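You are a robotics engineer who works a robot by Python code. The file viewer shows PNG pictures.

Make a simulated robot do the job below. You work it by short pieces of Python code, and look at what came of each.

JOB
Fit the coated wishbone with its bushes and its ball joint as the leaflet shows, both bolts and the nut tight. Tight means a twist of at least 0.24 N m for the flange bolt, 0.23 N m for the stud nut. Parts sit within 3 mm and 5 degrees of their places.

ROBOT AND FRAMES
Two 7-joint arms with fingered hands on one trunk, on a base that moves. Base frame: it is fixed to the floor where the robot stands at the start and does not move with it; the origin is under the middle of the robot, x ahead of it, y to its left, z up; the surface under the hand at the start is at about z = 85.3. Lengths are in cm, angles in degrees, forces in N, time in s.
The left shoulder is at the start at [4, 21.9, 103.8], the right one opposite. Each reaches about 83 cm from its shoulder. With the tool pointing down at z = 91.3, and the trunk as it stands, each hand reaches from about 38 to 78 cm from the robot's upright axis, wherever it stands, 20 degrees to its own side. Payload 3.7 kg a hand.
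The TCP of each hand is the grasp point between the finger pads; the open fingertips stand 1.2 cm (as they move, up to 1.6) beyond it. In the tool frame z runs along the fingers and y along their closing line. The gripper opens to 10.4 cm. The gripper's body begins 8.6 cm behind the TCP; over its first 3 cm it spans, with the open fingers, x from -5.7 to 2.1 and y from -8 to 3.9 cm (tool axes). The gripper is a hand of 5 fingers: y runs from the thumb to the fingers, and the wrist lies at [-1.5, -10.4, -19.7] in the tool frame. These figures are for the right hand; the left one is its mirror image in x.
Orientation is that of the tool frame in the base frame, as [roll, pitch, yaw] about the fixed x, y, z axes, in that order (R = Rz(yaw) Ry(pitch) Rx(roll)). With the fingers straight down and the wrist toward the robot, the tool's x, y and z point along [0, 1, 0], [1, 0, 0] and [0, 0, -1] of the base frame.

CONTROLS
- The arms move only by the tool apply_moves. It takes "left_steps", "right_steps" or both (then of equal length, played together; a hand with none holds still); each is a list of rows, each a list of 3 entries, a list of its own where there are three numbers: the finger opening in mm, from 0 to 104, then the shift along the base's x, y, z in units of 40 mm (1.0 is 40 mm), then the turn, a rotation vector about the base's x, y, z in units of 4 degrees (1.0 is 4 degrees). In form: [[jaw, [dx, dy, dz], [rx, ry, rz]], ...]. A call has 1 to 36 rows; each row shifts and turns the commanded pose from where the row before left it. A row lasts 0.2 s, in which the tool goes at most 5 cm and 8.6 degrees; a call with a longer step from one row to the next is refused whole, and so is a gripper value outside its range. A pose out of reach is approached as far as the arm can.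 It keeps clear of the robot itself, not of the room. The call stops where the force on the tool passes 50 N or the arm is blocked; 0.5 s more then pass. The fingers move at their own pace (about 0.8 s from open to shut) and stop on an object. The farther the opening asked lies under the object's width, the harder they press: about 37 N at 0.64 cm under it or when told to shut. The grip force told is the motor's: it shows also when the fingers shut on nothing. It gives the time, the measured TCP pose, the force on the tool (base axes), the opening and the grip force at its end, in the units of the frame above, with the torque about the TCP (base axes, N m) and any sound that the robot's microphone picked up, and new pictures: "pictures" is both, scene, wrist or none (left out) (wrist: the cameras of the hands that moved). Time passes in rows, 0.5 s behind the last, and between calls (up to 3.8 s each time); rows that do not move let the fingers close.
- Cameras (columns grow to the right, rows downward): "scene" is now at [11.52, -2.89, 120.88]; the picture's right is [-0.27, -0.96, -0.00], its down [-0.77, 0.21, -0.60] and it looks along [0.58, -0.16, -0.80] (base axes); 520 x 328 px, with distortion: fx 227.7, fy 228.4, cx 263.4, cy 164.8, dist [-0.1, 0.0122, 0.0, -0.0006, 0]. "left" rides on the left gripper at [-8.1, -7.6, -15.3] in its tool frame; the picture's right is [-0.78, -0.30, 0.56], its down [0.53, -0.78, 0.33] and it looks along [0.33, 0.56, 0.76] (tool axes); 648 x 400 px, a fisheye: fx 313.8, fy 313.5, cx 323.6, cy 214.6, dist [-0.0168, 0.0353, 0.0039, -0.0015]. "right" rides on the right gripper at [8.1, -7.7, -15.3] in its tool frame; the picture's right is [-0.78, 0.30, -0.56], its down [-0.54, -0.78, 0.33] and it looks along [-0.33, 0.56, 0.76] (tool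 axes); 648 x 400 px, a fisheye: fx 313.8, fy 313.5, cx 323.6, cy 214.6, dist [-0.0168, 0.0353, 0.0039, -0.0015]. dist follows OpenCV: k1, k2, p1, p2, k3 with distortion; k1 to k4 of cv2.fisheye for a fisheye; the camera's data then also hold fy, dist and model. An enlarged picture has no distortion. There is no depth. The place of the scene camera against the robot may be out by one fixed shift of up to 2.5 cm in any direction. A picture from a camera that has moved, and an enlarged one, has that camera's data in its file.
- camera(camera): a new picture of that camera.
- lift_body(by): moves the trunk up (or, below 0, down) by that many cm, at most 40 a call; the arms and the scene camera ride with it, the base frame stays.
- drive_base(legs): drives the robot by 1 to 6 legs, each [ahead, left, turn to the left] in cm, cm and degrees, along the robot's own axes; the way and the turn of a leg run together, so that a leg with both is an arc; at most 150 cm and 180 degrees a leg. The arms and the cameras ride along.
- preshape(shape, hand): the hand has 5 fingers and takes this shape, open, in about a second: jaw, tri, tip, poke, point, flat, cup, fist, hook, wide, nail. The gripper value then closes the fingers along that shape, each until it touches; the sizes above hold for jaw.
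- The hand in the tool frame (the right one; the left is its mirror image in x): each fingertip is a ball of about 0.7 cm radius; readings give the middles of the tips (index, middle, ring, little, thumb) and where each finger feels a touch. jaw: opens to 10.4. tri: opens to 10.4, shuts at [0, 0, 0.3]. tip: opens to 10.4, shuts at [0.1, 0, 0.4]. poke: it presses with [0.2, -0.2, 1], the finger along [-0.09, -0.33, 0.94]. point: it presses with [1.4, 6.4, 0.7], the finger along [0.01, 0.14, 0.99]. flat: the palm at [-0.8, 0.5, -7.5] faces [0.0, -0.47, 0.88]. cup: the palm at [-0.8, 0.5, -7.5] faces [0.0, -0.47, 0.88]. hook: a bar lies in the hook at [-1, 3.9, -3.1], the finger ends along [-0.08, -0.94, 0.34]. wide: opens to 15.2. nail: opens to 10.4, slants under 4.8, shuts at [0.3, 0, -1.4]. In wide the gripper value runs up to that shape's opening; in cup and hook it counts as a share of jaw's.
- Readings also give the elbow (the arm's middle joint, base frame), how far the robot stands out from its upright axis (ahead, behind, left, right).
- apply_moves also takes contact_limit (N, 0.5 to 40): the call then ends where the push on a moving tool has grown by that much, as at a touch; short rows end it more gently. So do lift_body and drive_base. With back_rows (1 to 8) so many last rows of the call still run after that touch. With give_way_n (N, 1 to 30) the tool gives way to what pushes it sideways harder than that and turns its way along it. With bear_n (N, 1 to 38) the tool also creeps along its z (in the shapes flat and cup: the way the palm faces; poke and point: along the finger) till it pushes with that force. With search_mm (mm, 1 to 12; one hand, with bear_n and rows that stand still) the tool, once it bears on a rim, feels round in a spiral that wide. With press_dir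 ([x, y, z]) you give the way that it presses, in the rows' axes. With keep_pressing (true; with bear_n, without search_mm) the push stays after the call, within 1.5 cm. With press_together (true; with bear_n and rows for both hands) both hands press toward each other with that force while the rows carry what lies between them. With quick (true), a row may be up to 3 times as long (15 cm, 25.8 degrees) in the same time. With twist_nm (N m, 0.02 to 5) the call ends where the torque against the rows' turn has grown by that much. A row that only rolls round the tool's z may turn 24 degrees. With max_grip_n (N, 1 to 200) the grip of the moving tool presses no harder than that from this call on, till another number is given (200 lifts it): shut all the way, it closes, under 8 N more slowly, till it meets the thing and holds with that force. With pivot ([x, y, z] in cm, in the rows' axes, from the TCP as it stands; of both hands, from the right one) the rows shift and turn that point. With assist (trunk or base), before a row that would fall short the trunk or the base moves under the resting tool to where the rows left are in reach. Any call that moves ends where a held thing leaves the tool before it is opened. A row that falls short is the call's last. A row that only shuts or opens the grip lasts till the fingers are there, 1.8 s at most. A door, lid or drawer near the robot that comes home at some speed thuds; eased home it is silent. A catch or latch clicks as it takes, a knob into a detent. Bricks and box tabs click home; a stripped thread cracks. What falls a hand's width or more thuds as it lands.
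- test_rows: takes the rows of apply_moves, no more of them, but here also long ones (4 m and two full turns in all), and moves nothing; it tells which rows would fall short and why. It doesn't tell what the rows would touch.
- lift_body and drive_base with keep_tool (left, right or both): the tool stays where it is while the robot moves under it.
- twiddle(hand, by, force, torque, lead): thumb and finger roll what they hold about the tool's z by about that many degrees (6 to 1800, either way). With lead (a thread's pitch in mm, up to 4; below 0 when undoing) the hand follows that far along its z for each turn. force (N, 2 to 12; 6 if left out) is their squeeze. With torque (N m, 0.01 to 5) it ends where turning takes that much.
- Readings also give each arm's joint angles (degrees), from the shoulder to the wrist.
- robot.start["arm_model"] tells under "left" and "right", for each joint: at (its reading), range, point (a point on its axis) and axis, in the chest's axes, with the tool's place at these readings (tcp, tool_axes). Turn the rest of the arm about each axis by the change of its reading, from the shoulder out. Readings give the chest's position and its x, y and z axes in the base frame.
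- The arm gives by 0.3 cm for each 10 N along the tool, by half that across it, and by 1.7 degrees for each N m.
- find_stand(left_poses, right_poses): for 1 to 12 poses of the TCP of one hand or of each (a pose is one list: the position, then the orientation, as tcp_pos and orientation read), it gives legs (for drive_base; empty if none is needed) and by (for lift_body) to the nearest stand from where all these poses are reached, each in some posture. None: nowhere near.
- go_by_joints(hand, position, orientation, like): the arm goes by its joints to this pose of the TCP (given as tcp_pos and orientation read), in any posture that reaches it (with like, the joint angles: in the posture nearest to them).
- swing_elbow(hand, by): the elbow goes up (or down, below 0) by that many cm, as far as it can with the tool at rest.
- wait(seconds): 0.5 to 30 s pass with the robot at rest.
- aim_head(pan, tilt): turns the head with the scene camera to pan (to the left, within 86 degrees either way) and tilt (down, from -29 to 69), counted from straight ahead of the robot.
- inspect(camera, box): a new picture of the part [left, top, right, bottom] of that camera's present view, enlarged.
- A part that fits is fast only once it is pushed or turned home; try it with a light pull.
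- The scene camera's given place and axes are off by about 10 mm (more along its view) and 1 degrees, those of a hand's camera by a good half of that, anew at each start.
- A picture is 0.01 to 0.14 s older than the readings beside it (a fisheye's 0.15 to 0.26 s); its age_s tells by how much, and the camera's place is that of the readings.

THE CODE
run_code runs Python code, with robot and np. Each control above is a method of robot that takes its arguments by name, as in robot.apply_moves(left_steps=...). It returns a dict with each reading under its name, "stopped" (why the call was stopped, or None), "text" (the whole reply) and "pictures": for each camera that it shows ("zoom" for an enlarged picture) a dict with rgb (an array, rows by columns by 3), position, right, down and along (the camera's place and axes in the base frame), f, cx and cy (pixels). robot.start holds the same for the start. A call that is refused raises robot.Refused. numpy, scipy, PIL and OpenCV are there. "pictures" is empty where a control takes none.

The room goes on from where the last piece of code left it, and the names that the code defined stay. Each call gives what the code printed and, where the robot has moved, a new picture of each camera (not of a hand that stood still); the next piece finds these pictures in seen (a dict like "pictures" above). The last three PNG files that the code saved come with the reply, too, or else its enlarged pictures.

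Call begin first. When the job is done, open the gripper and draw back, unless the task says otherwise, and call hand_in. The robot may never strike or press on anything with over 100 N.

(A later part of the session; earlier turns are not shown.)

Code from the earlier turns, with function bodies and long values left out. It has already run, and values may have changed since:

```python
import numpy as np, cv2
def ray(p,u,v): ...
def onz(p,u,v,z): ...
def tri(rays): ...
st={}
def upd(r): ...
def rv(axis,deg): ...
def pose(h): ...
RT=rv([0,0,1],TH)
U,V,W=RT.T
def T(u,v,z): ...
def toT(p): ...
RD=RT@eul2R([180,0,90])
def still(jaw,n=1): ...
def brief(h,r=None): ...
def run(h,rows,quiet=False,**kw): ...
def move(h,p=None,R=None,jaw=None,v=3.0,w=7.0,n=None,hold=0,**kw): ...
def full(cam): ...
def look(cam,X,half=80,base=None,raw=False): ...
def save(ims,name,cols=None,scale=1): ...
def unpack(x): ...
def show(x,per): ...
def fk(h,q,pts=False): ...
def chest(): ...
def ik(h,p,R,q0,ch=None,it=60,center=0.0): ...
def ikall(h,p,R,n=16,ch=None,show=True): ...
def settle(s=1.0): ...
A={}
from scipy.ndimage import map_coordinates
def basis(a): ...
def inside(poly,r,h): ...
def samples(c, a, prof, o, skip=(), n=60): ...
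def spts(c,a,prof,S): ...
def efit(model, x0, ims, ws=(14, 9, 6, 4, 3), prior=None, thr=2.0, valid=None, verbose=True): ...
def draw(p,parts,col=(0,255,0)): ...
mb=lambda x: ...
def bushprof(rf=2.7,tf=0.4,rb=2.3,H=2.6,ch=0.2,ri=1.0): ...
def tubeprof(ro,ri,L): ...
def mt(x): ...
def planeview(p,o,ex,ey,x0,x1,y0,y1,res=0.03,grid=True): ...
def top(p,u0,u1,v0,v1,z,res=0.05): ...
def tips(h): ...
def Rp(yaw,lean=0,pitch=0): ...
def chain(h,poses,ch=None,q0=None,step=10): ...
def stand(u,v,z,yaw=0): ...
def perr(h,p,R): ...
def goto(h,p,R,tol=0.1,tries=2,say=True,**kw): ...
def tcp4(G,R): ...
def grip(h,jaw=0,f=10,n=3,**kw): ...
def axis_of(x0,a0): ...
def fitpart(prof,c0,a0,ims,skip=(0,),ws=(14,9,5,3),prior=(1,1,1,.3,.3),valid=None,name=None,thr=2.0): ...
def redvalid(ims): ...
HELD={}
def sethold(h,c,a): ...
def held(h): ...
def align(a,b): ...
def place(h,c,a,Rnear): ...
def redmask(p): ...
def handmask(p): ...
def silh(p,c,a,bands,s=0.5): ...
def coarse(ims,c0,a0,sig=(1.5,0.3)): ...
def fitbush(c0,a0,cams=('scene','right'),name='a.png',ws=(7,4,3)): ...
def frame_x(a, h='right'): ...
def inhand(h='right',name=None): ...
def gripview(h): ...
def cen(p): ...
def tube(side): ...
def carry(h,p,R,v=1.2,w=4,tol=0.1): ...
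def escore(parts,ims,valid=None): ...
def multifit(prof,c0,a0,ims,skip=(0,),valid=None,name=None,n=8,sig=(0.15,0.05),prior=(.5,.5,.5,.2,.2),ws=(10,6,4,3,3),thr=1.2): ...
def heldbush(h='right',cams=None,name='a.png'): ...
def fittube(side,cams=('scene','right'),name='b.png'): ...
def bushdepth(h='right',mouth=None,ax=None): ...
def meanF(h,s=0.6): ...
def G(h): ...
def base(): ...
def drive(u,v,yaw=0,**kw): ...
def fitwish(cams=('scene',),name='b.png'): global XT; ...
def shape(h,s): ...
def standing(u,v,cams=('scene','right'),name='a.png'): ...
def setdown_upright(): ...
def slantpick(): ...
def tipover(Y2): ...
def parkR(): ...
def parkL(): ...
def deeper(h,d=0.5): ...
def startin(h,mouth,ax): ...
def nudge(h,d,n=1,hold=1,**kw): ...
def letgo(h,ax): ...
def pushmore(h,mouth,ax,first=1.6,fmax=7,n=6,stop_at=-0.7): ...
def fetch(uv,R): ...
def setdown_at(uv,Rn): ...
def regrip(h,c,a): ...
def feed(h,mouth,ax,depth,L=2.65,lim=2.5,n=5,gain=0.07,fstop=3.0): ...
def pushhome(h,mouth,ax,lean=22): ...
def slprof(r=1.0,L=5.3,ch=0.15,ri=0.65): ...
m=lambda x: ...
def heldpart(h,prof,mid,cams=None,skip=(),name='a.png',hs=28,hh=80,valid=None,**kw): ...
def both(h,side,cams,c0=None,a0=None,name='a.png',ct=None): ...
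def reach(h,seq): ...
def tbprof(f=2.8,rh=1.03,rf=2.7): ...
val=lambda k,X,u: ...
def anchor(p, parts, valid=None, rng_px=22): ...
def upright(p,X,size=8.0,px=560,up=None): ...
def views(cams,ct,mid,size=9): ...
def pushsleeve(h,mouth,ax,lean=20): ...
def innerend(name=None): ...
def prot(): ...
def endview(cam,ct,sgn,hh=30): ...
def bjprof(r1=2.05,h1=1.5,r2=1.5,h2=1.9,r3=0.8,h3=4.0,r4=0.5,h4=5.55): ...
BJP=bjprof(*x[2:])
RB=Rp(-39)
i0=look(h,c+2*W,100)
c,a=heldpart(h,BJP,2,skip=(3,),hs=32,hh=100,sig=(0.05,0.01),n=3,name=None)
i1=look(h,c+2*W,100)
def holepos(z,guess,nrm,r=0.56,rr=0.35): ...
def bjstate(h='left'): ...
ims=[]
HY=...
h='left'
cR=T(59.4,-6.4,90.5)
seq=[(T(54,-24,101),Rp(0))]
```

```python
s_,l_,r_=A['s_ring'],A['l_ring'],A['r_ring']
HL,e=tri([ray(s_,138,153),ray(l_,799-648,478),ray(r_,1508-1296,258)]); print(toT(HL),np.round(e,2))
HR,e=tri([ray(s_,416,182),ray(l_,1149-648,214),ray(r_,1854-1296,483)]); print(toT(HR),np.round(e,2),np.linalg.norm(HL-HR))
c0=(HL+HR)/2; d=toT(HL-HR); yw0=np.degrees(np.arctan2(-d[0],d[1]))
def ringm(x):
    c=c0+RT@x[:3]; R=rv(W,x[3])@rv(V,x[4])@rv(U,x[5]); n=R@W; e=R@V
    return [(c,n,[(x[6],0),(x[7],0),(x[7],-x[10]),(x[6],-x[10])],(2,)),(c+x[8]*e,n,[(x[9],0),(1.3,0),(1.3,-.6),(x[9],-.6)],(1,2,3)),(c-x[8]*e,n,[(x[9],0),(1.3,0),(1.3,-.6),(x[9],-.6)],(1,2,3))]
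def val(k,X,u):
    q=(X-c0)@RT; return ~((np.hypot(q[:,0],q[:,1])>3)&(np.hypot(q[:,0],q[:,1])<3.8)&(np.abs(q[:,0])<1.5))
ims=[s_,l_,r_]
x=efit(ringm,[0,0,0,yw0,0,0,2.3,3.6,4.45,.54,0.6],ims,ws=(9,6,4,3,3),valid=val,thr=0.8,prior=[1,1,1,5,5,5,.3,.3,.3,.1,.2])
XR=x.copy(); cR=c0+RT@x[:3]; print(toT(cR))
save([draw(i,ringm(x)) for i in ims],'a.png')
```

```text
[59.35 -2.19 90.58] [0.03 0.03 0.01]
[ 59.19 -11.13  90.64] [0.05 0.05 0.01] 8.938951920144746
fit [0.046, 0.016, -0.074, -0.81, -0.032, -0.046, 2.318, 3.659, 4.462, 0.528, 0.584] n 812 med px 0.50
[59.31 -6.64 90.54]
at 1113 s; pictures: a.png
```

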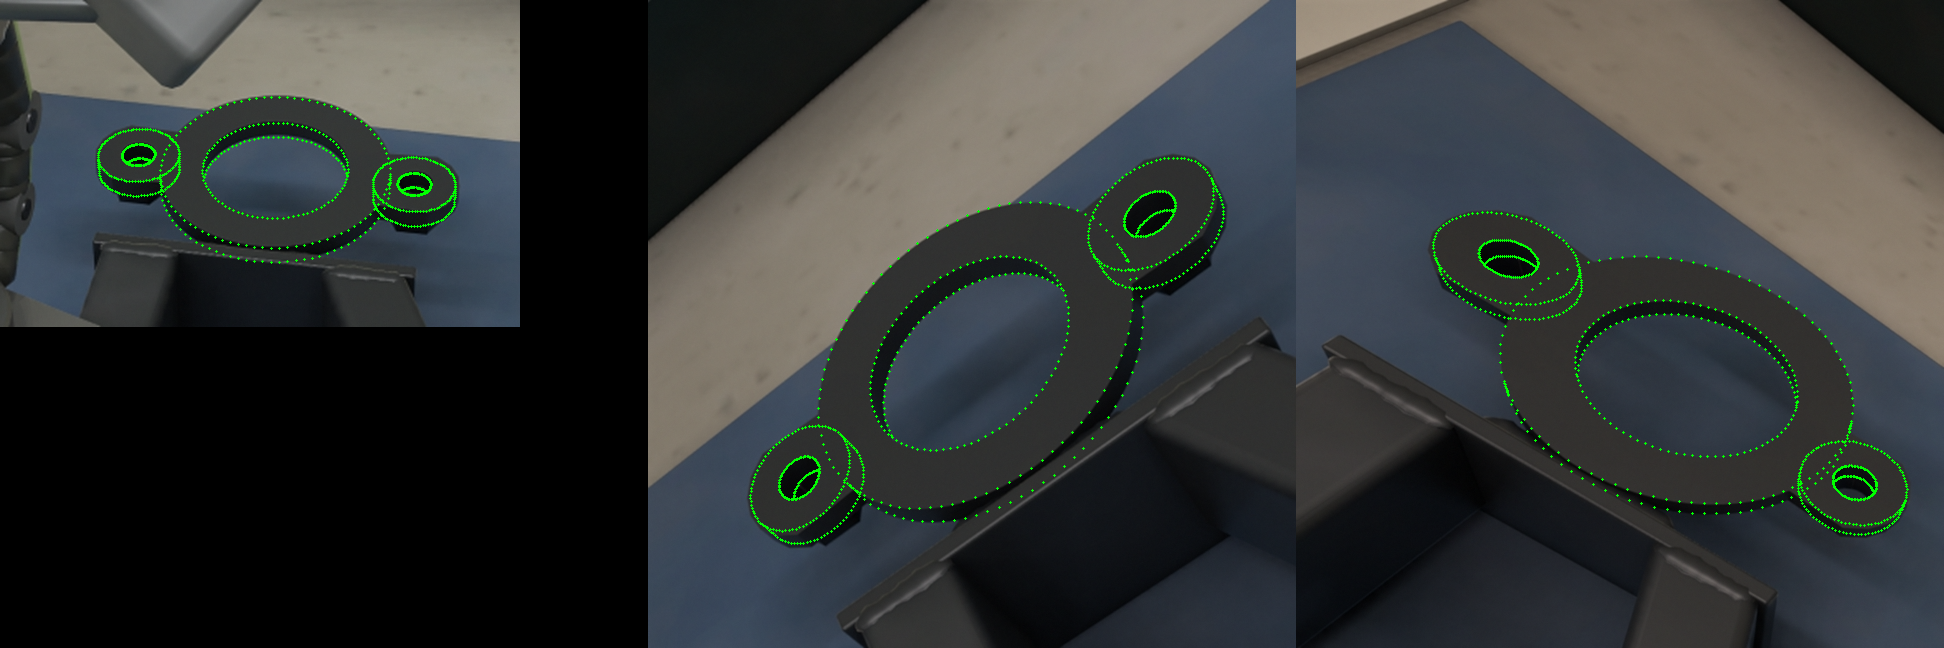

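```python
h='left'
RING=ringm(XR); eR=rv(W,XR[3])@V; HL=cR+4.46*eR; HR=cR-4.46*eR
HY=-0.4
c,a=heldpart(h,BJP,2,skip=(3,),hs=32,hh=100,sig=(0.05,0.01),n=3,name=None)
X,im=bjstate(); print(X)
def bjyaw(X): d=HELD['left'][0]-X; return np.degrees(np.arctan2(d[1],d[0]))  # angle of the long axis from tool x toward tool y
ang=bjyaw(X); print(ang)
# tool x toward tool y is clockwise seen from above
RI=Rp(XR[3]+ang); pI,RI=place(h,cR+3.9*W,W,RI)
carry(h,pI+1*W,RI,tol=1,v=1.8); carry(h,pI,RI,v=0.6)
goto('right',T(54,-24,96),Rp(0,35),tries=0); settle(0.7)
c,a=held(h)
ims=[look('scene',cR+2*W,26),look('left',cR+2.5*W,100),look('right',cR+2*W,60)]
save([draw(i,RING+[(c,a,BJP,())]) for i in ims]+[im],'a.png',cols=2)
```

```text
scores [np.float32(7.82), np.float32(7.79), np.float32(7.75)] best [-0.24 -0.17  0.09  0.03 -0.  ]
part [44.39 -0.72 96.58] [-0.01  0.03  1.  ] in tool [-0.39 -0.13  1.07] [ 0.03 -0.01 -1.  ]
[-4.56 -0.4   1.08]
3.697690015224495
left at [59.26 -6.43 96.41] err 0.26 cm 0.2 deg [ 77.  19. -67.  67.  44. -77.  46.] F [-0.7   0.93 -7.7 ] 
left at [59.51 -6.25 95.6 ] err 0.11 cm 0.1 deg [ 76.  19. -68.  67.  43. -76.  46.] F [-0.17 -0.47 -6.5 ] 
right at [ 53.91 -23.79  95.85] err 0.28 cm 0.6 deg [ 72.  36. -76.  87.  62. -45.  67.] F [ 0.18 -0.26 -0.7 ]
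at 1121 s; pictures: scene, right, left, a.png
```

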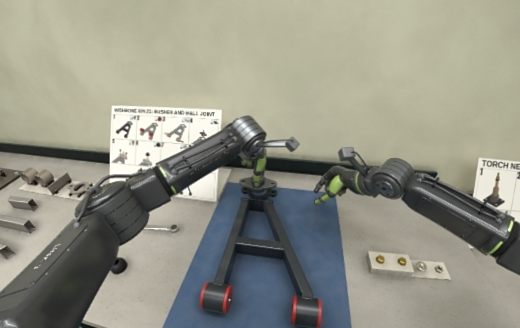

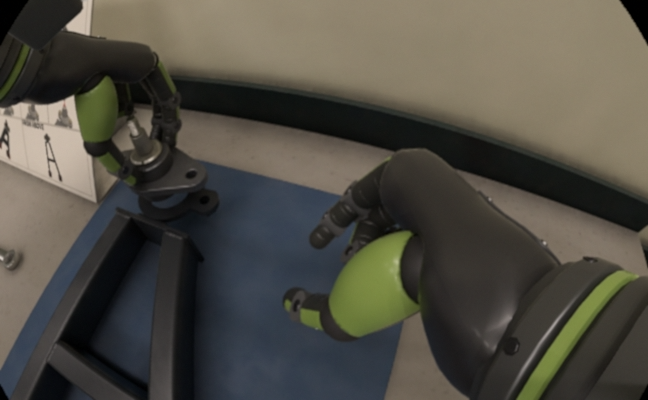

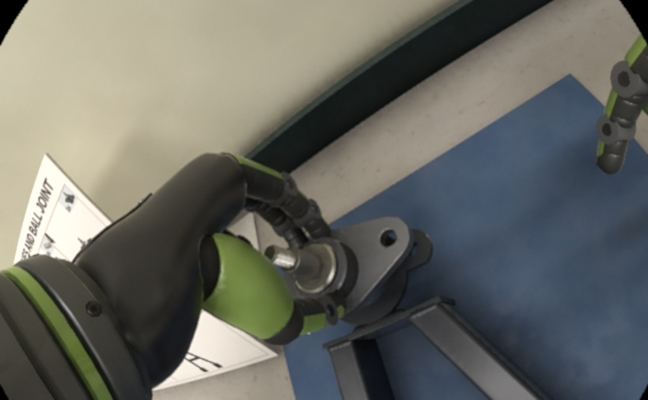

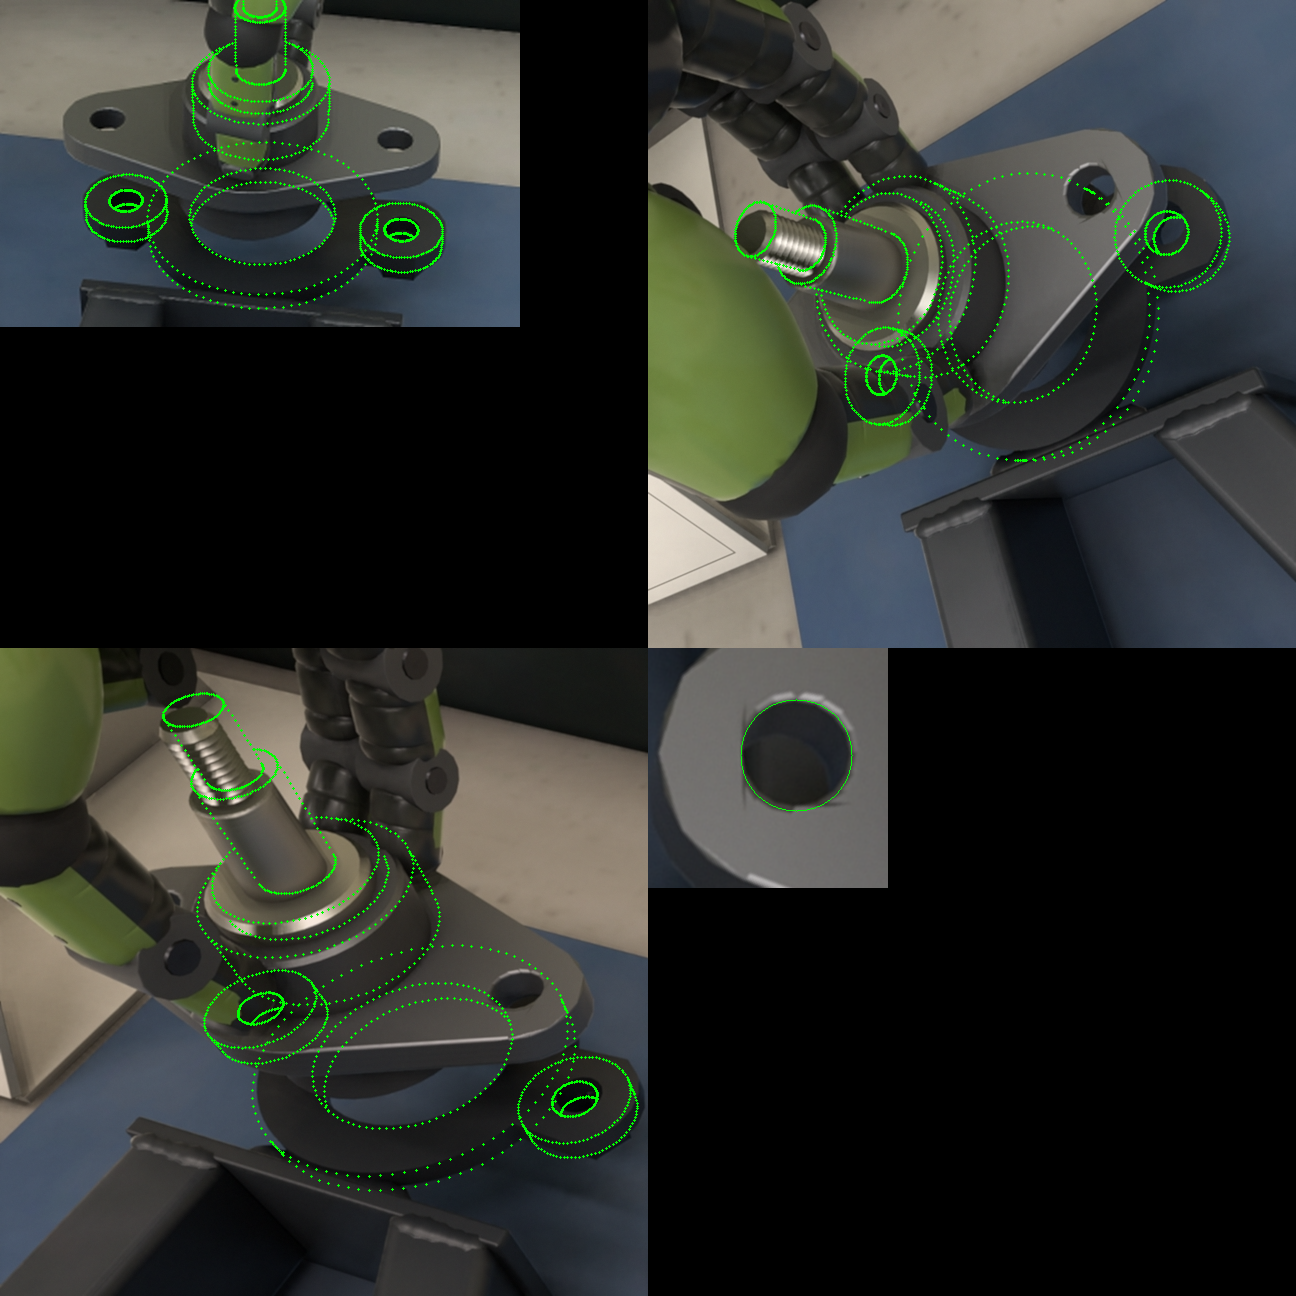

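```python
HOLE=[(0.56,0),(1.3,0),(1.3,-.8),(0.56,-.8)]
def bjm(c0):
    def m(x):
        c=c0+RT@x[:3]; R=rv(W,x[3])@rv(V,x[4])@rv(U,x[5]); n=R@W; e=R@V
        return [(c,n,BJP,(3,)),(c+4.46*e,n,HOLE,(1,2,3,'s1','s3')),(c-4.46*e,n,HOLE,(1,2,3,'s1','s3'))]
    return m
def ringanchor(i):
    def v(k,X,u):
        q=(X-cR)@RT
        if i['cam']=='scene': return (q[:,0]<-1.0)|(np.abs(q[:,1])>3.8)
        return ((q[:,0]<-1.0)&(q[:,1]<0)&(np.hypot(q[:,0],q[:,1])>3))|(q[:,1]<-3.8)
    return anchor(i,RING,v,rng_px=14)
an=[ringanchor(i) for i in ims]
Xt,e=tri([ray(an[1],755-648,236),ray(an[2],189,728-648)]); print(toT(Xt-cR),e)
Xr,e=tri([ray(an[0],394,139),ray(an[1],1089-648,188),ray(an[2],517,989-648)]); print(toT(Xr-cR),e)
Xl=onz(an[0],107,119,Xr[2]); print(toT(Xl-cR),np.linalg.norm(Xl-Xr))
c0=(Xl+Xr)/2; d=toT(Xl-Xr); y0=np.degrees(np.arctan2(-d[0],d[1]))
def bjvalid(c0,ims):
    def v(k,X,u):
        q=(X-c0)@RT; cm=ims[k]['cam']
        if cm=='scene': return np.abs(q[:,1])>1.3
        if cm=='left': return (q[:,1]<2.5)&((q[:,2]>1.7)|(q[:,1]<-0.8))
        return (q[:,1]<2.5)&((q[:,2]>1.3)|(q[:,1]<0))
    return v
m=bjm(c0); x=efit(m,[0,0,0,y0,0,0],an,ws=(8,5,3,3),valid=bjvalid(c0,an),thr=1.0,prior=[.5,.5,.5,4,3,3])
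c,a=m(x)[0][:2]; print(toT(c-cR),x[3:])
save([draw(i,RING+m(x)) for i in an],'a.png')
```

```text
anchor scene 0 -1 cm 0.03
   anchor left -2 -11 cm 0.30
   anchor right 5 -4 cm 0.18
[-0.    0.46  8.99] [0.03184754710654203, 0.03184754710655536]
[ 0.03 -4.14  3.53] [0.009893413442817477, 0.032052358900598, 0.036209070572139984]
[-0.28  4.82  3.53] 8.960340793195963
fit [-0.123, -0.027, 0.115, 2.906, 0.876, 0.858] n 967 med px 1.05
[-0.25  0.31  3.65] [2.91 0.88 0.86]
at 1121 s; pictures: a.png
```

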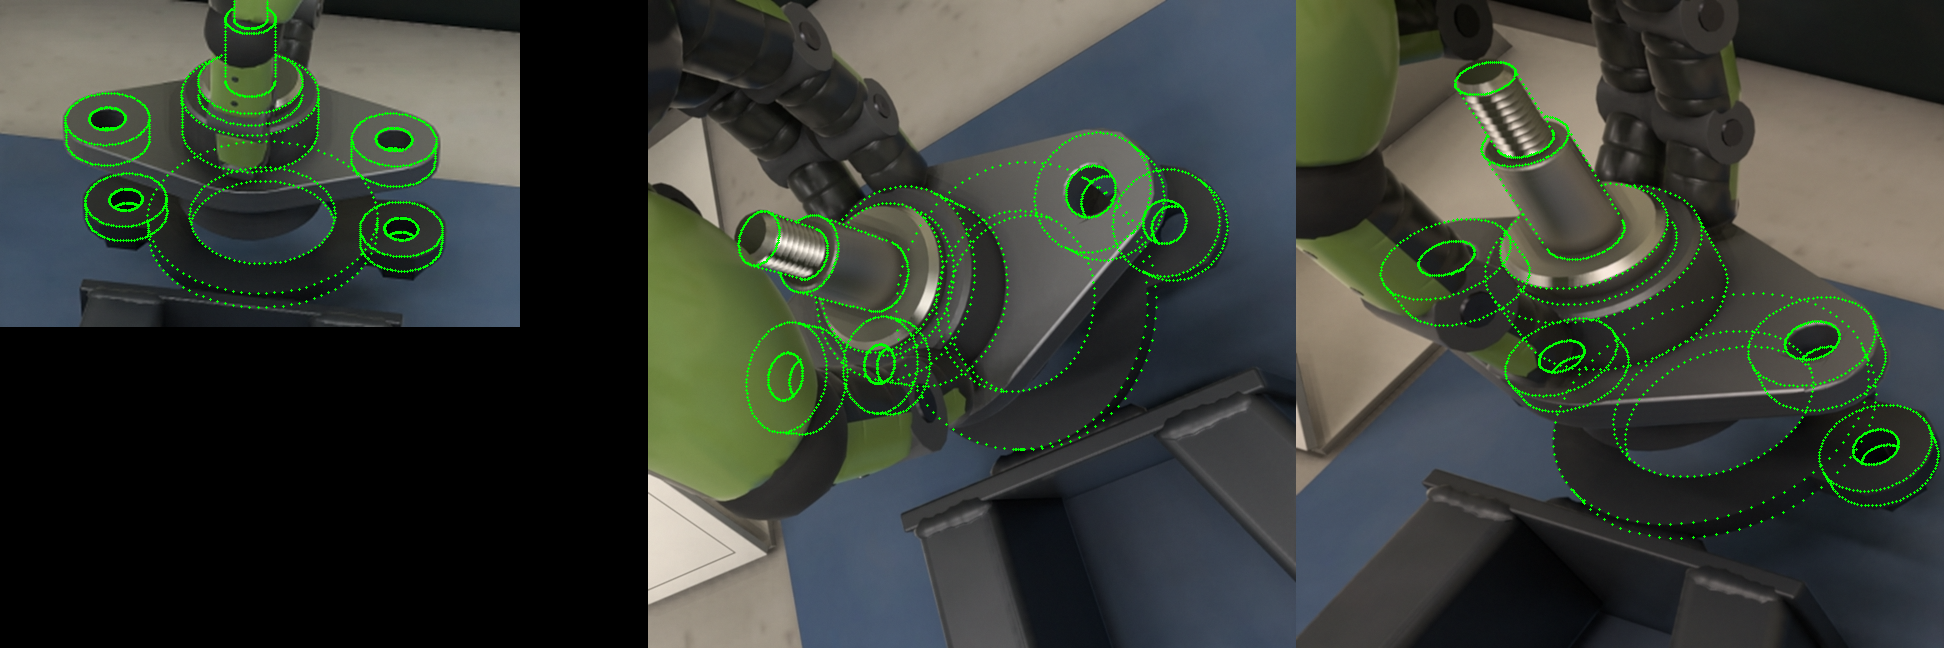

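```python
h='left'
Rb=rv(W,2.5)@rv(V,0.7)@rv(U,0.4); cb=cR+T(-0.2,0.33,3.6)
p,R=pose(h); HB=(R.T@(cb-p),R.T@Rb); print(HB[0])
def bjpose(z,yaw=None):
    Rt=rv(W,XR[3] if yaw is None else yaw)@HB[1].T; return cR+z*W-Rt@HB[0],Rt
carry(h,*bjpose(3.3),v=0.3,w=2,tol=0.07)
F0,r=meanF(h); print(toT(F0))
r=nudge(h,-2.1*W,n=12,hold=0,contact_limit=3); F,r=meanF(h); print(toT(F))
def bjcheck():
    global HB
    p,R=pose('left'); c0=p+R@HB[0]; Rb=R@HB[1]; d=toT(Rb@V); y0=np.degrees(np.arctan2(-d[0],d[1]))
    ims=[look('scene',cR+1*W,26),look('left',cR+2.5*W,100),look('right',cR+2*W,60)]
    m=bjm(c0); x=efit(m,[0,0,0,y0,0,0],ims,ws=(8,5,3,3),valid=bjvalid(c0,ims),thr=1.0,prior=[.5,.5,.5,4,3,3])
    c,a=m(x)[0][:2]; print('predicted',toT(c0-cR),y0,'seen',toT(c-cR),x[3:])
    save([upright(i,cR+1*W,14,640) for i in ims],'a.png'); return ims
ims=bjcheck()
```

```text
[-0.07 -0.37  1.46]
left at [59.7  -6.5  95.35] err 0.13 cm 0.2 deg [ 75.  20. -67.  67.  43. -73.  43.] F [-0.15  0.16 -7.1 ] 
[ 0.08 -0.44 -6.48]
left t 1126.8 T [59.75 -6.49 93.18] F [-0.79  0.18 -6.1 ] M [0.01 0.01 0.02] open 3.11 grip 20.1 z [ 0.01  0.03 -1.  ] y [ 1.   -0.01  0.01] stop None
   > left_touch: [[-0.78, 1.84, 0.38], [0.66, 1.83, 0.42], -, -, [-0.06, -2.02, 0.32]]
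   > left joints allow a turn about the tool's z of: [70.0, -60.0]
[-0.76 -0.09 -6.35]
fit [0.067, -0.104, 0.026, -0.163, 0.305, -0.041] n 862 med px 1.00
predicted [0.08 0.13 1.16] -0.8195167411985974 seen [0.15 0.02 1.18] [-0.16  0.3  -0.04]
at 1127 s; pictures: scene, left, a.png
```

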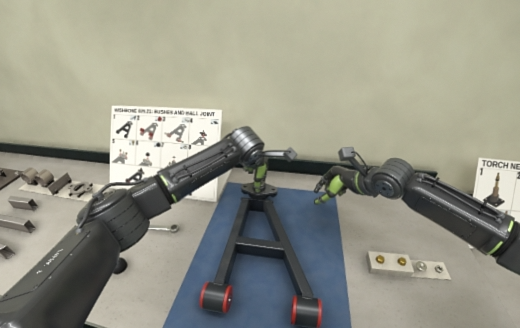

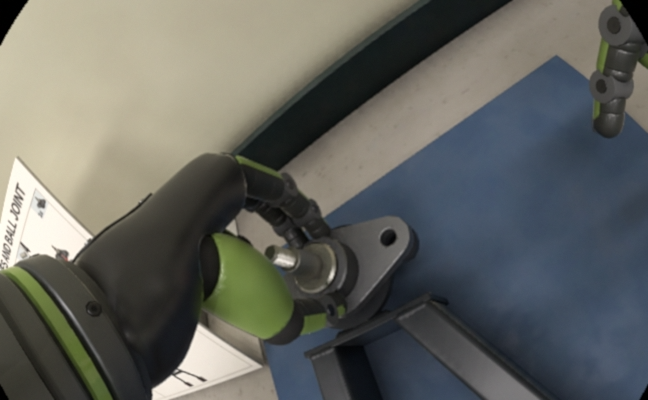

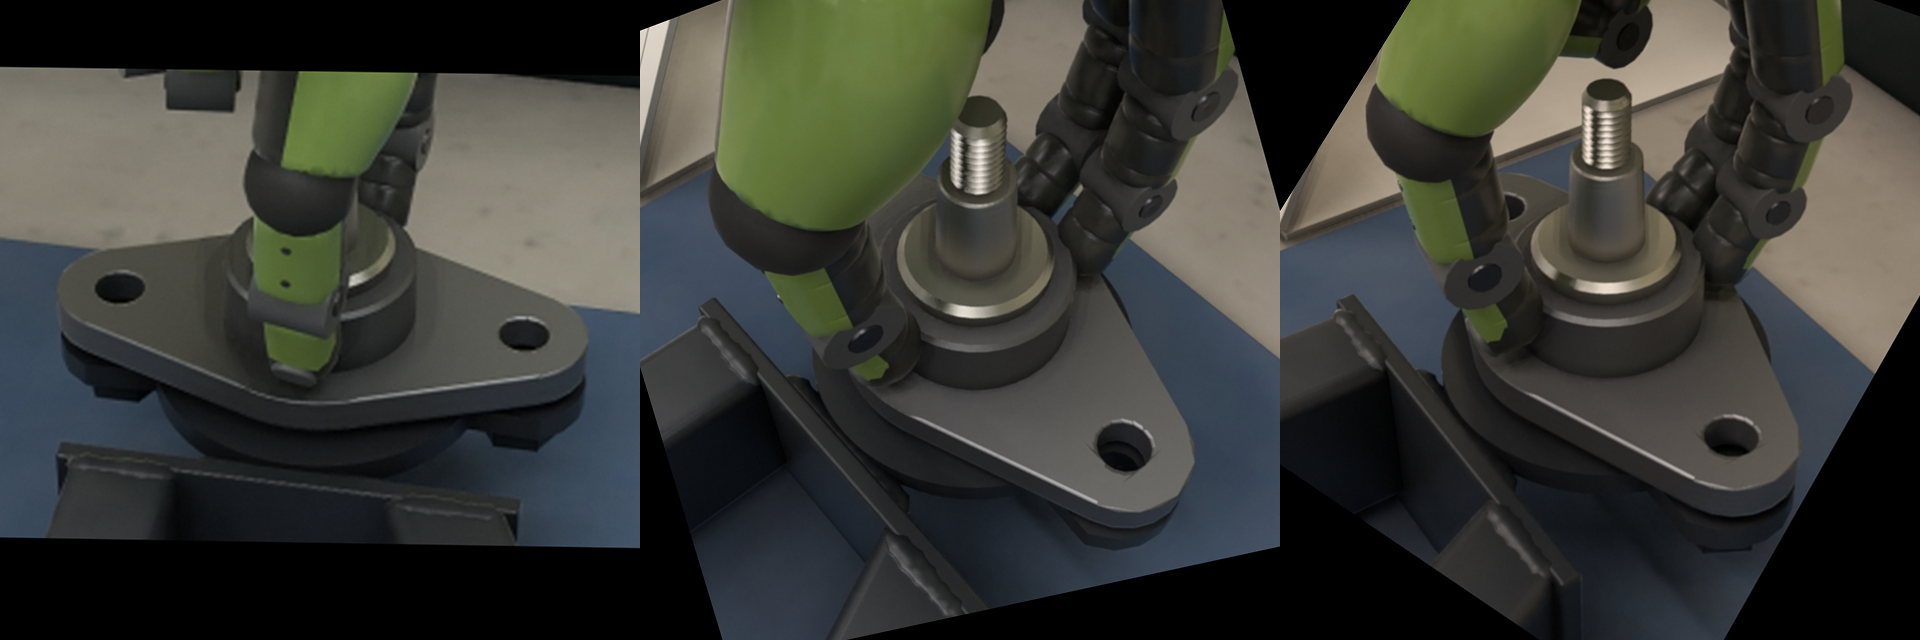

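```python
h='left'
p,R=pose(h); move(h,p-0.12*U,rv(W,-0.6)@R,hold=1,quiet=True)
for k in range(8):
    r=nudge(h,-0.16*W,n=2,hold=1,quiet=True); hd=[l for l in r['text'].split('\n') if 'heard' in l]
    F,r=meanF(h); hd+=[l for l in r['text'].split('\n') if 'heard' in l]; p,R=pose(h); print(toT(p+R@HB[0]-cR),'F',toT(F),hd)
    if F@W>5 or hd: break
ims=bjcheck()
```

```text
[-0.01  0.17  0.99] F [ 1.92 -0.25 -5.67] []
[-0.04  0.21  0.76] F [ 2.75 -0.83 -5.12] []
[-0.03  0.22  0.73] F [ 2.19 -0.78 -3.98] []
[-0.12  0.16  0.7 ] F [ 2.64  0.33 -0.61] []
[-0.13  0.15  0.69] F [1.94 1.13 1.63] []
[-0.14  0.15  0.66] F [2.04 0.85 4.82] []
[-0.03  0.04  0.58] F [1.4  1.68 6.43] []
fit [0.079, -0.025, 0.176, 0.356, -1.738, 1.279] n 709 med px 1.16
predicted [-0.03  0.04  0.58] -1.438958895044023 seen [0.05 0.01 0.76] [ 0.36 -1.74  1.28]
at 1138 s; pictures: scene, left, a.png
```

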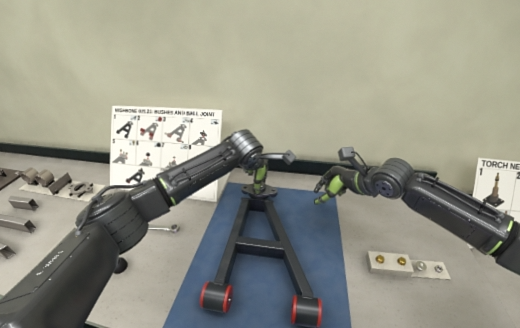

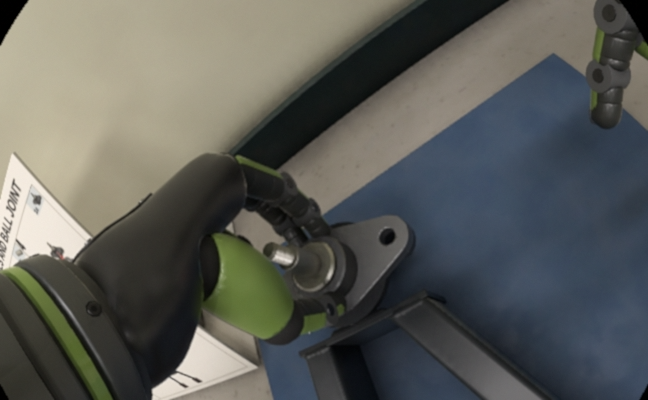

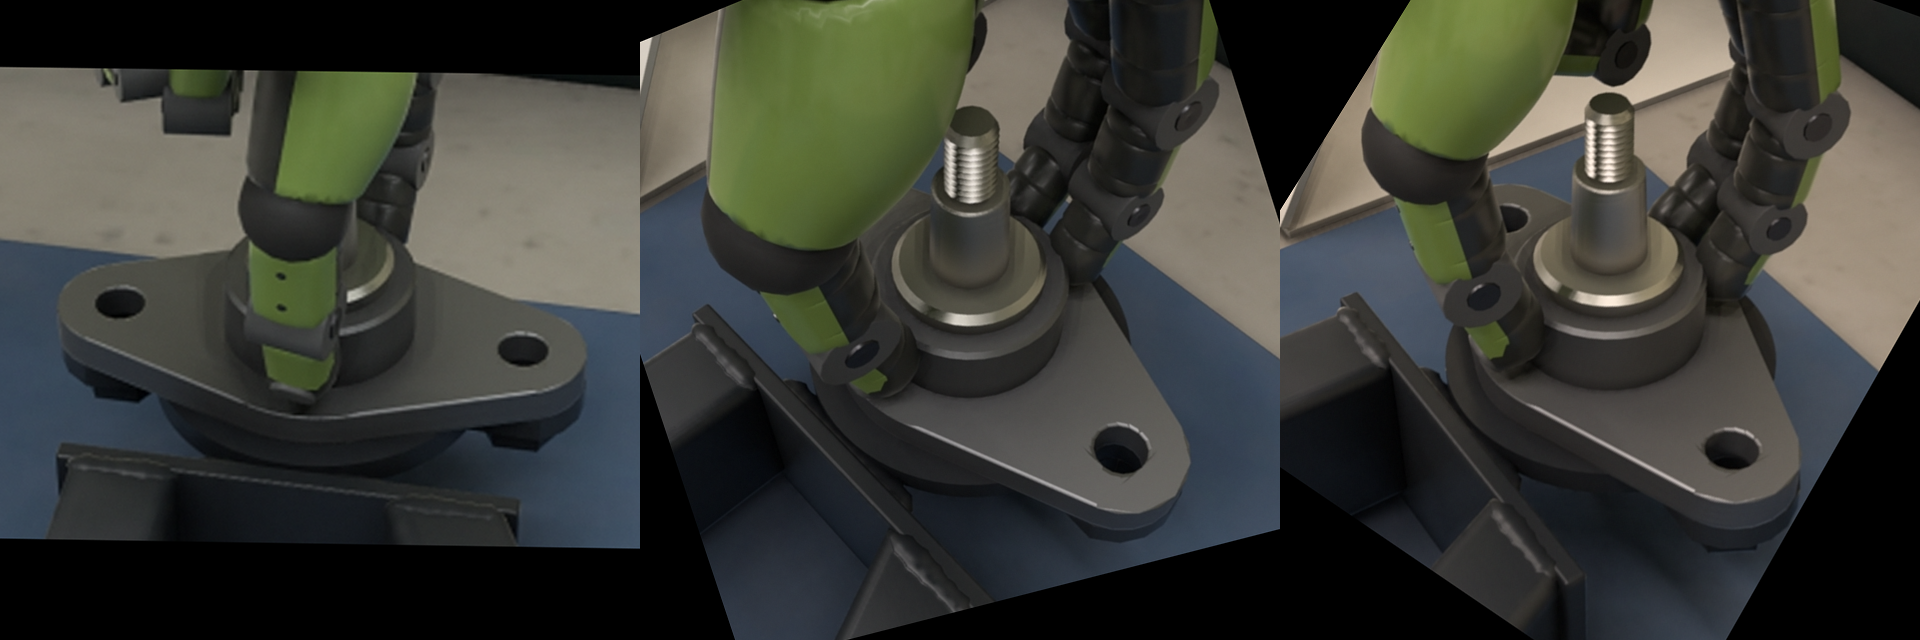

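```python
h='left'
nudge(h,0.13*W+0.06*U,n=1,hold=1)
run(h,still(38,2)+still(46,2)+still(56,2),quiet=True)
goto(h,pose(h)[0]+7.5*W,Rp(0),v=1.2,tries=0)
goto('right',T(50,-28,101),RD,tries=0)
cJ=cR+0.78*W
# camera straight above the right hole, then the left hole
camT=np.array([-8.1,-7.6,-15.3])
out=[]
for Hh in (HR,HL):
    Rv=Rp(0,-12,-20)
    pv=Hh+22*W-Rv@camT; print(toT(pv))
    out.append((pv,Rv))
print(reach(h,out))
```

```text
left t 1138.0 T [59.63 -6.57 92.58] F [0.38 2.52 5.7 ] M [-0.01  0.04  0.02] open 3.22 grip 20.2 z [ 0.02  0.02 -1.  ] y [ 1.   -0.02  0.02] stop None
   > left_touch: [[-0.82, 1.88, 0.39], [0.67, 2.0, 0.36], -, -, [-0.16, -2.12, 0.26]]
   > left joints allow a turn about the tool's z of: [70.0, -60.0]
left at [59.7  -6.46 99.6 ] err 0.71 cm 0.5 deg [ 78.  20. -64.  67.  46. -77.  41.] F [-0.21 -0.69 -0.1 ] 
right at [ 49.94 -27.95 101.1 ] err 0.13 cm 0.0 deg [ 90.  31. -83.  95.  57. -80.  65.] F [0.51 0.05 0.7 ] 
[61.16 -6.71 94.25]
[61.28  2.21 94.25]
left hand would fall short: row 2 (row 2: the arm is stretched; short by 6.6 cm and 1.0 degrees; no clear posture reaches the last pose from here; it does with the base 10.0 cm ahead and 0.0 to the left; it does with the tool turned by [-4.0, -14.0, 3.0] degrees about the base axes; with assist the robot looks for a place from which the rows are in reach)
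left fingertips at the last pose, as now bent (base frame): [[61.8, -17.9, 93.0], [62.3, -16.2, 92.6], [61.3, -12.7, 99.2], [61.8, -11.7, 99.5], [55.9, -14.6, 95.2]]
False
at 1145 s; pictures: scene, right, left
```

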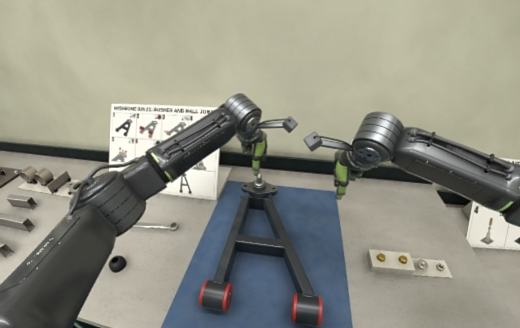

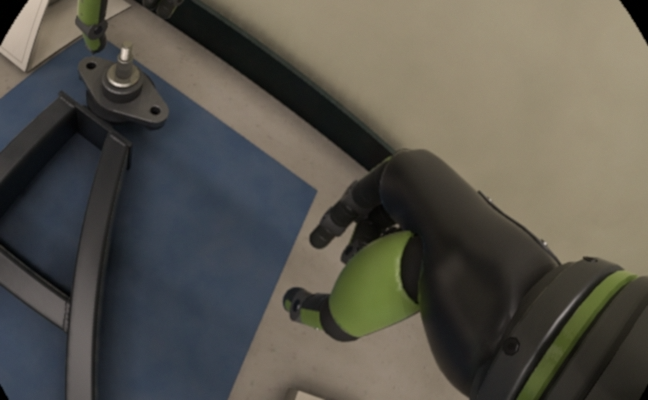

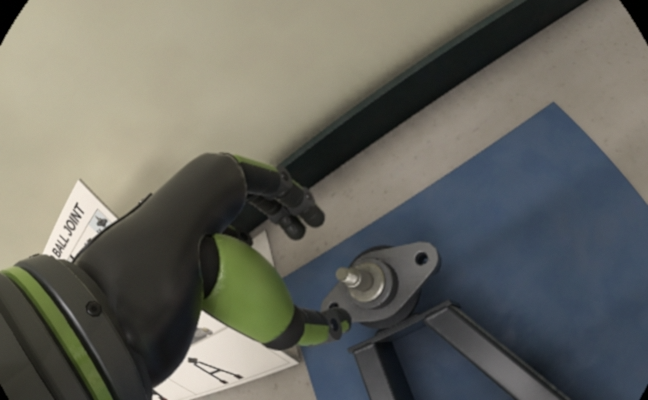

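```python
goto('left',T(44,6,104),RD,tries=0,jaw=30)
drive(-3.5,-18)
camR_=np.array([8.1,-7.7,-15.3])
out=[(Hh+26*W-RD@camR_,RD) for Hh in (HL,HR)]
print([toT(p) for p,R in out])
tops=[]
if reach('right',[(T(56,-20,103),RD)]+out):
    goto('right',T(56,-20,103),RD,tries=0,jaw=20)
    for (p,R),Hh in zip(out,(HL,HR)):
        goto('right',p,R); settle(0.7); b=full('right')
        z=look('right',Hh+0.78*W,22,b); tops.append((z,look('right',cJ+W,85,b)))
    save([upright(t[0],Hh+0.78*W,3,500,up=U) for t,Hh in zip(tops,(HL,HR))]+[upright(t[1],cJ,14,500,up=U) for t in tops],'a.png')
```

```text
left at [ 43.93   5.77 104.05] err 0.25 cm 0.0 deg [ 72.  53. -54. 112.  58. -90.  48.] F [ 0.31 -0.32  0.1 ] 
base (array([ -3.29, -18.07]), 0.0) None
[array([ 67.08, -10.28, 101.24]), array([ 66.95, -19.2 , 101.24])]
right hand would fall short: row 2 (row 2: joint 2 at its end (1 is at the shoulder); short by 1.2 cm and 0.0 degrees; another posture of the arm reaches the last pose; with assist the robot looks for a place from which the rows are in reach)
right fingertips at the last pose, as now bent (base frame): [[60.4, -38.8, 100.8], [57.7, -38.9, 106.0], [56.9, -40.3, 106.8], [56.5, -41.3, 107.5], [56.1, -37.5, 101.0]]
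at 1149 s; pictures: scene, right, left
```

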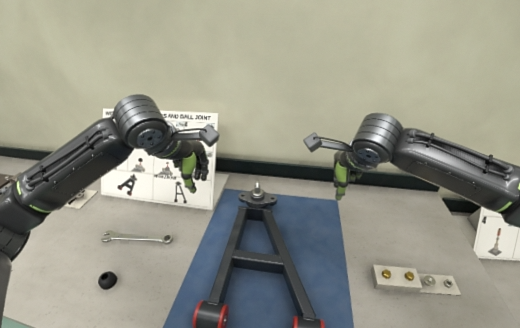

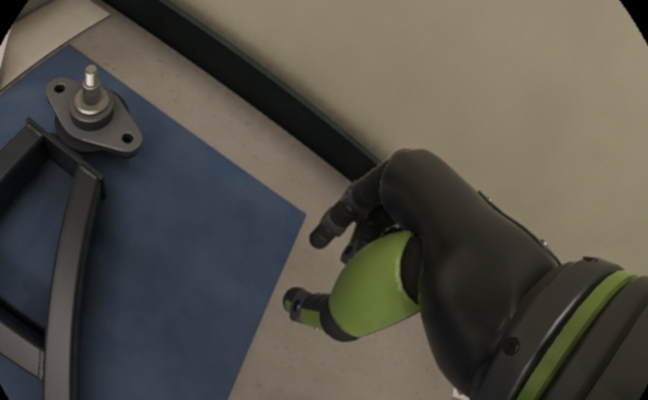

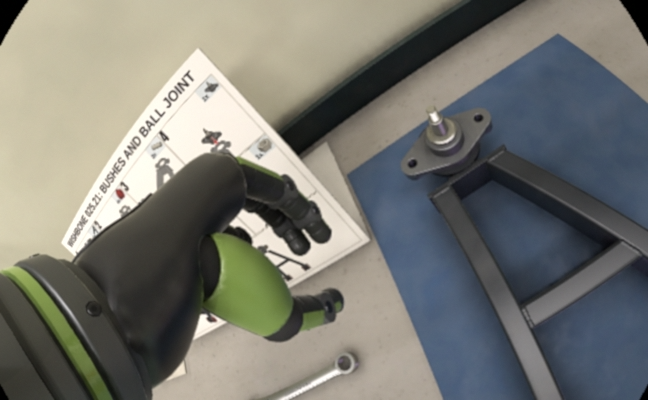

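```python
goto('left',T(38,6,104),RD,tries=0,jaw=30)
drive(-3.3,-9)
tops=[]
if reach('right',[(T(58,-20,103),RD)]+out):
    goto('right',T(58,-20,103),RD,tries=0,jaw=20)
    for (p,R),Hh in zip(out,(HL,HR)):
        goto('right',p,R); settle(0.7); b=full('right')
        z=look('right',Hh+0.78*W,22,b); tops.append((z,look('right',cJ+W,85,b)))
    save([upright(t[0],Hh+0.78*W,3,480,up=U) for t,Hh in zip(tops,(HL,HR))]+[upright(t[1],cJ,14,480,up=U) for t in tops],'a.png')
```

```text
left at [ 37.88   6.06 104.18] err 0.22 cm 0.1 deg [ 68.  65. -49. 134.  64. -94.  60.] F [ 0.29  0.4  -0.3 ] 
base (array([-3.44, -8.8 ]), 0.0) None
every row is in reach
right fingertips at the last pose, as now bent (base frame): [[60.5, -38.8, 100.6], [57.8, -39.0, 105.8], [57.0, -40.4, 106.6], [56.5, -41.4, 107.3], [56.2, -37.5, 100.8]]
right at [ 57.93 -20.06 102.89] err 0.15 cm 0.2 deg [ 91.  29. -82.  85.  59. -78.  57.] F [ 0.06 -0.19 -0.3 ] 
right at [ 67.09 -10.17 101.14] err 0.15 cm 0.7 deg [ 90.   0. -80.  40.  58. -67.  43.] F [0.1  0.03 0.2 ] 
right at [ 66.99 -19.27 101.16] err 0.11 cm 0.4 deg [ 90.  15. -81.  54.  61. -67.  42.] F [-0.23  0.77  0.  ]
at 1163 s; pictures: scene, right, left, a.png
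```

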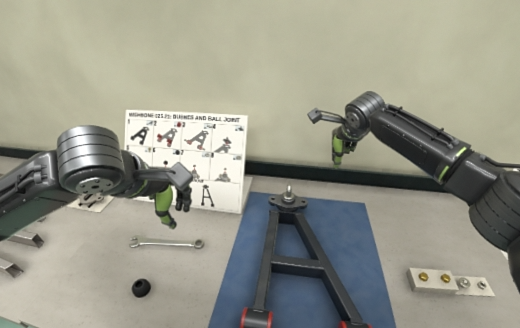

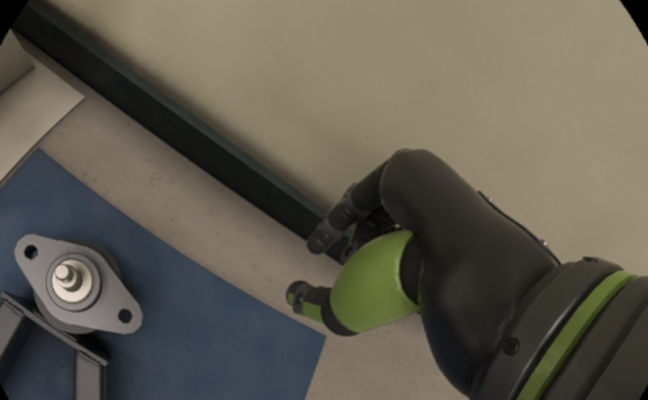

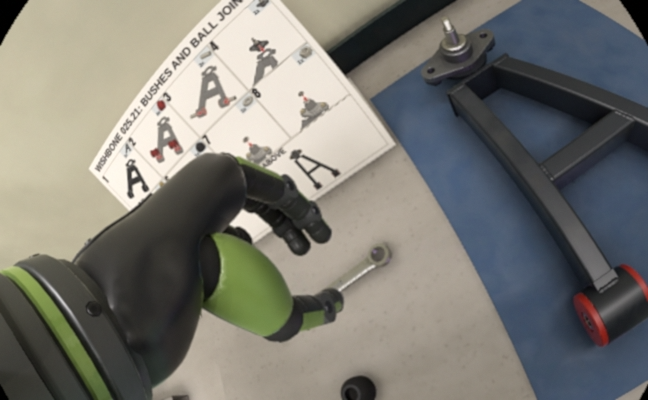

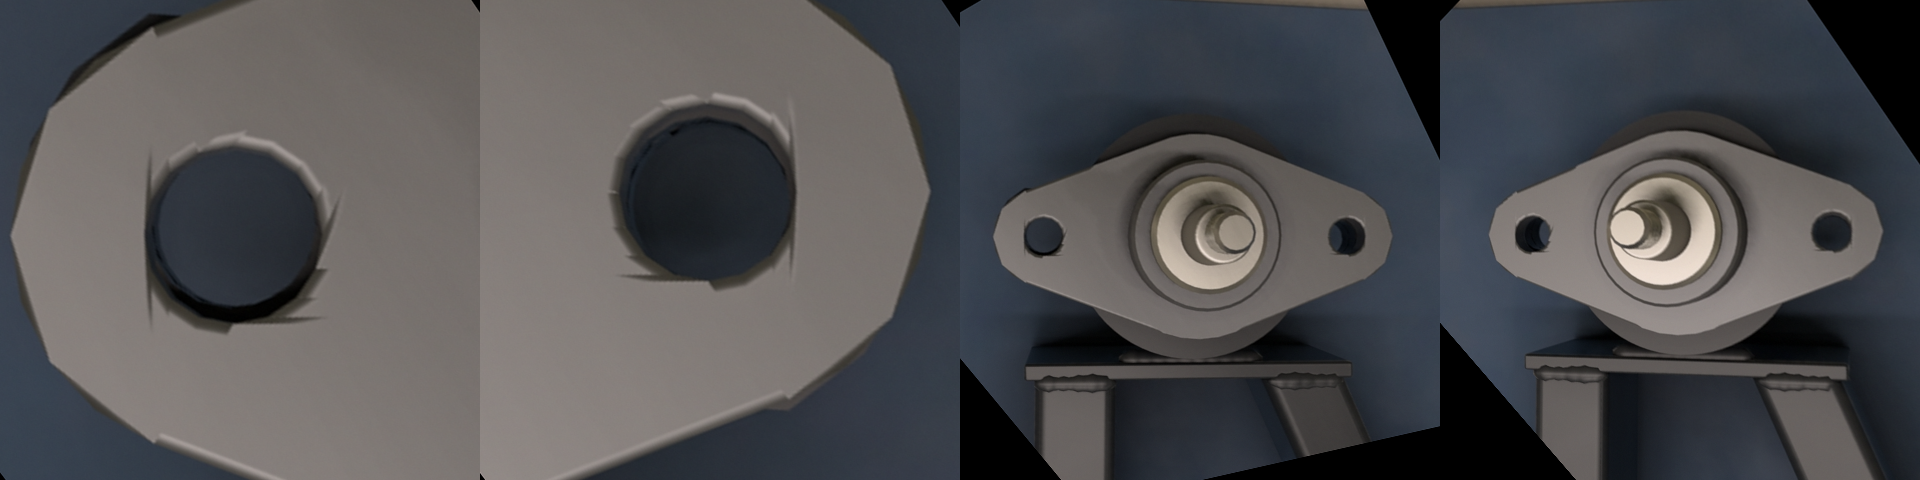

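```python
goto('right',T(52,-30,103),RD,tries=0,jaw=30)
drive(-10,-16)
goto('right',T(42,-52,98),RD,tries=0); upd(robot.aim_head(pan=-25,tilt=42)); settle(0.8)
b=full('right'); bs=full('scene')
A['r_b2']=look('right',T(40.5,-42,87.5),65,b); A['s_b2']=look('scene',T(40.5,-42,87.5),24,bs); A['s_w2']=look('scene',T(40.5,-52,86),24,bs)
goto('right',T(42,-60,97),RD,tries=0); settle(0.8)
b=full('right'); A['r_w2']=look('right',T(40.5,-52,86),60,b); A['r_b3']=look('right',T(40.5,-42,87.5),55,b)
save([A['r_b2'],A['r_b3'],A['s_b2'],A['r_w2'],A['l_w1'],A['s_w2']],'a.png',cols=3)
```

```text
right at [ 52.   -30.15 103.02] err 0.16 cm 0.0 deg [ 88.  50. -79. 104.  61. -78.  55.] F [0.34 0.94 1.  ] 
base (array([-10.04, -16.09]), 0.0) None
right at [ 42.1  -51.97  97.91] err 0.14 cm 0.1 deg [ 80.  72. -77. 105.  66. -63.  37.] F [ 1.16  0.67 -0.6 ] 
right at [ 41.87 -60.01  97.2 ] err 0.24 cm 0.1 deg [ 77.  77. -75.  96.  75. -57.  21.] F [ 0.34 -0.42 -0.7 ]
at 1173 s; pictures: scene, right, left, a.png
```

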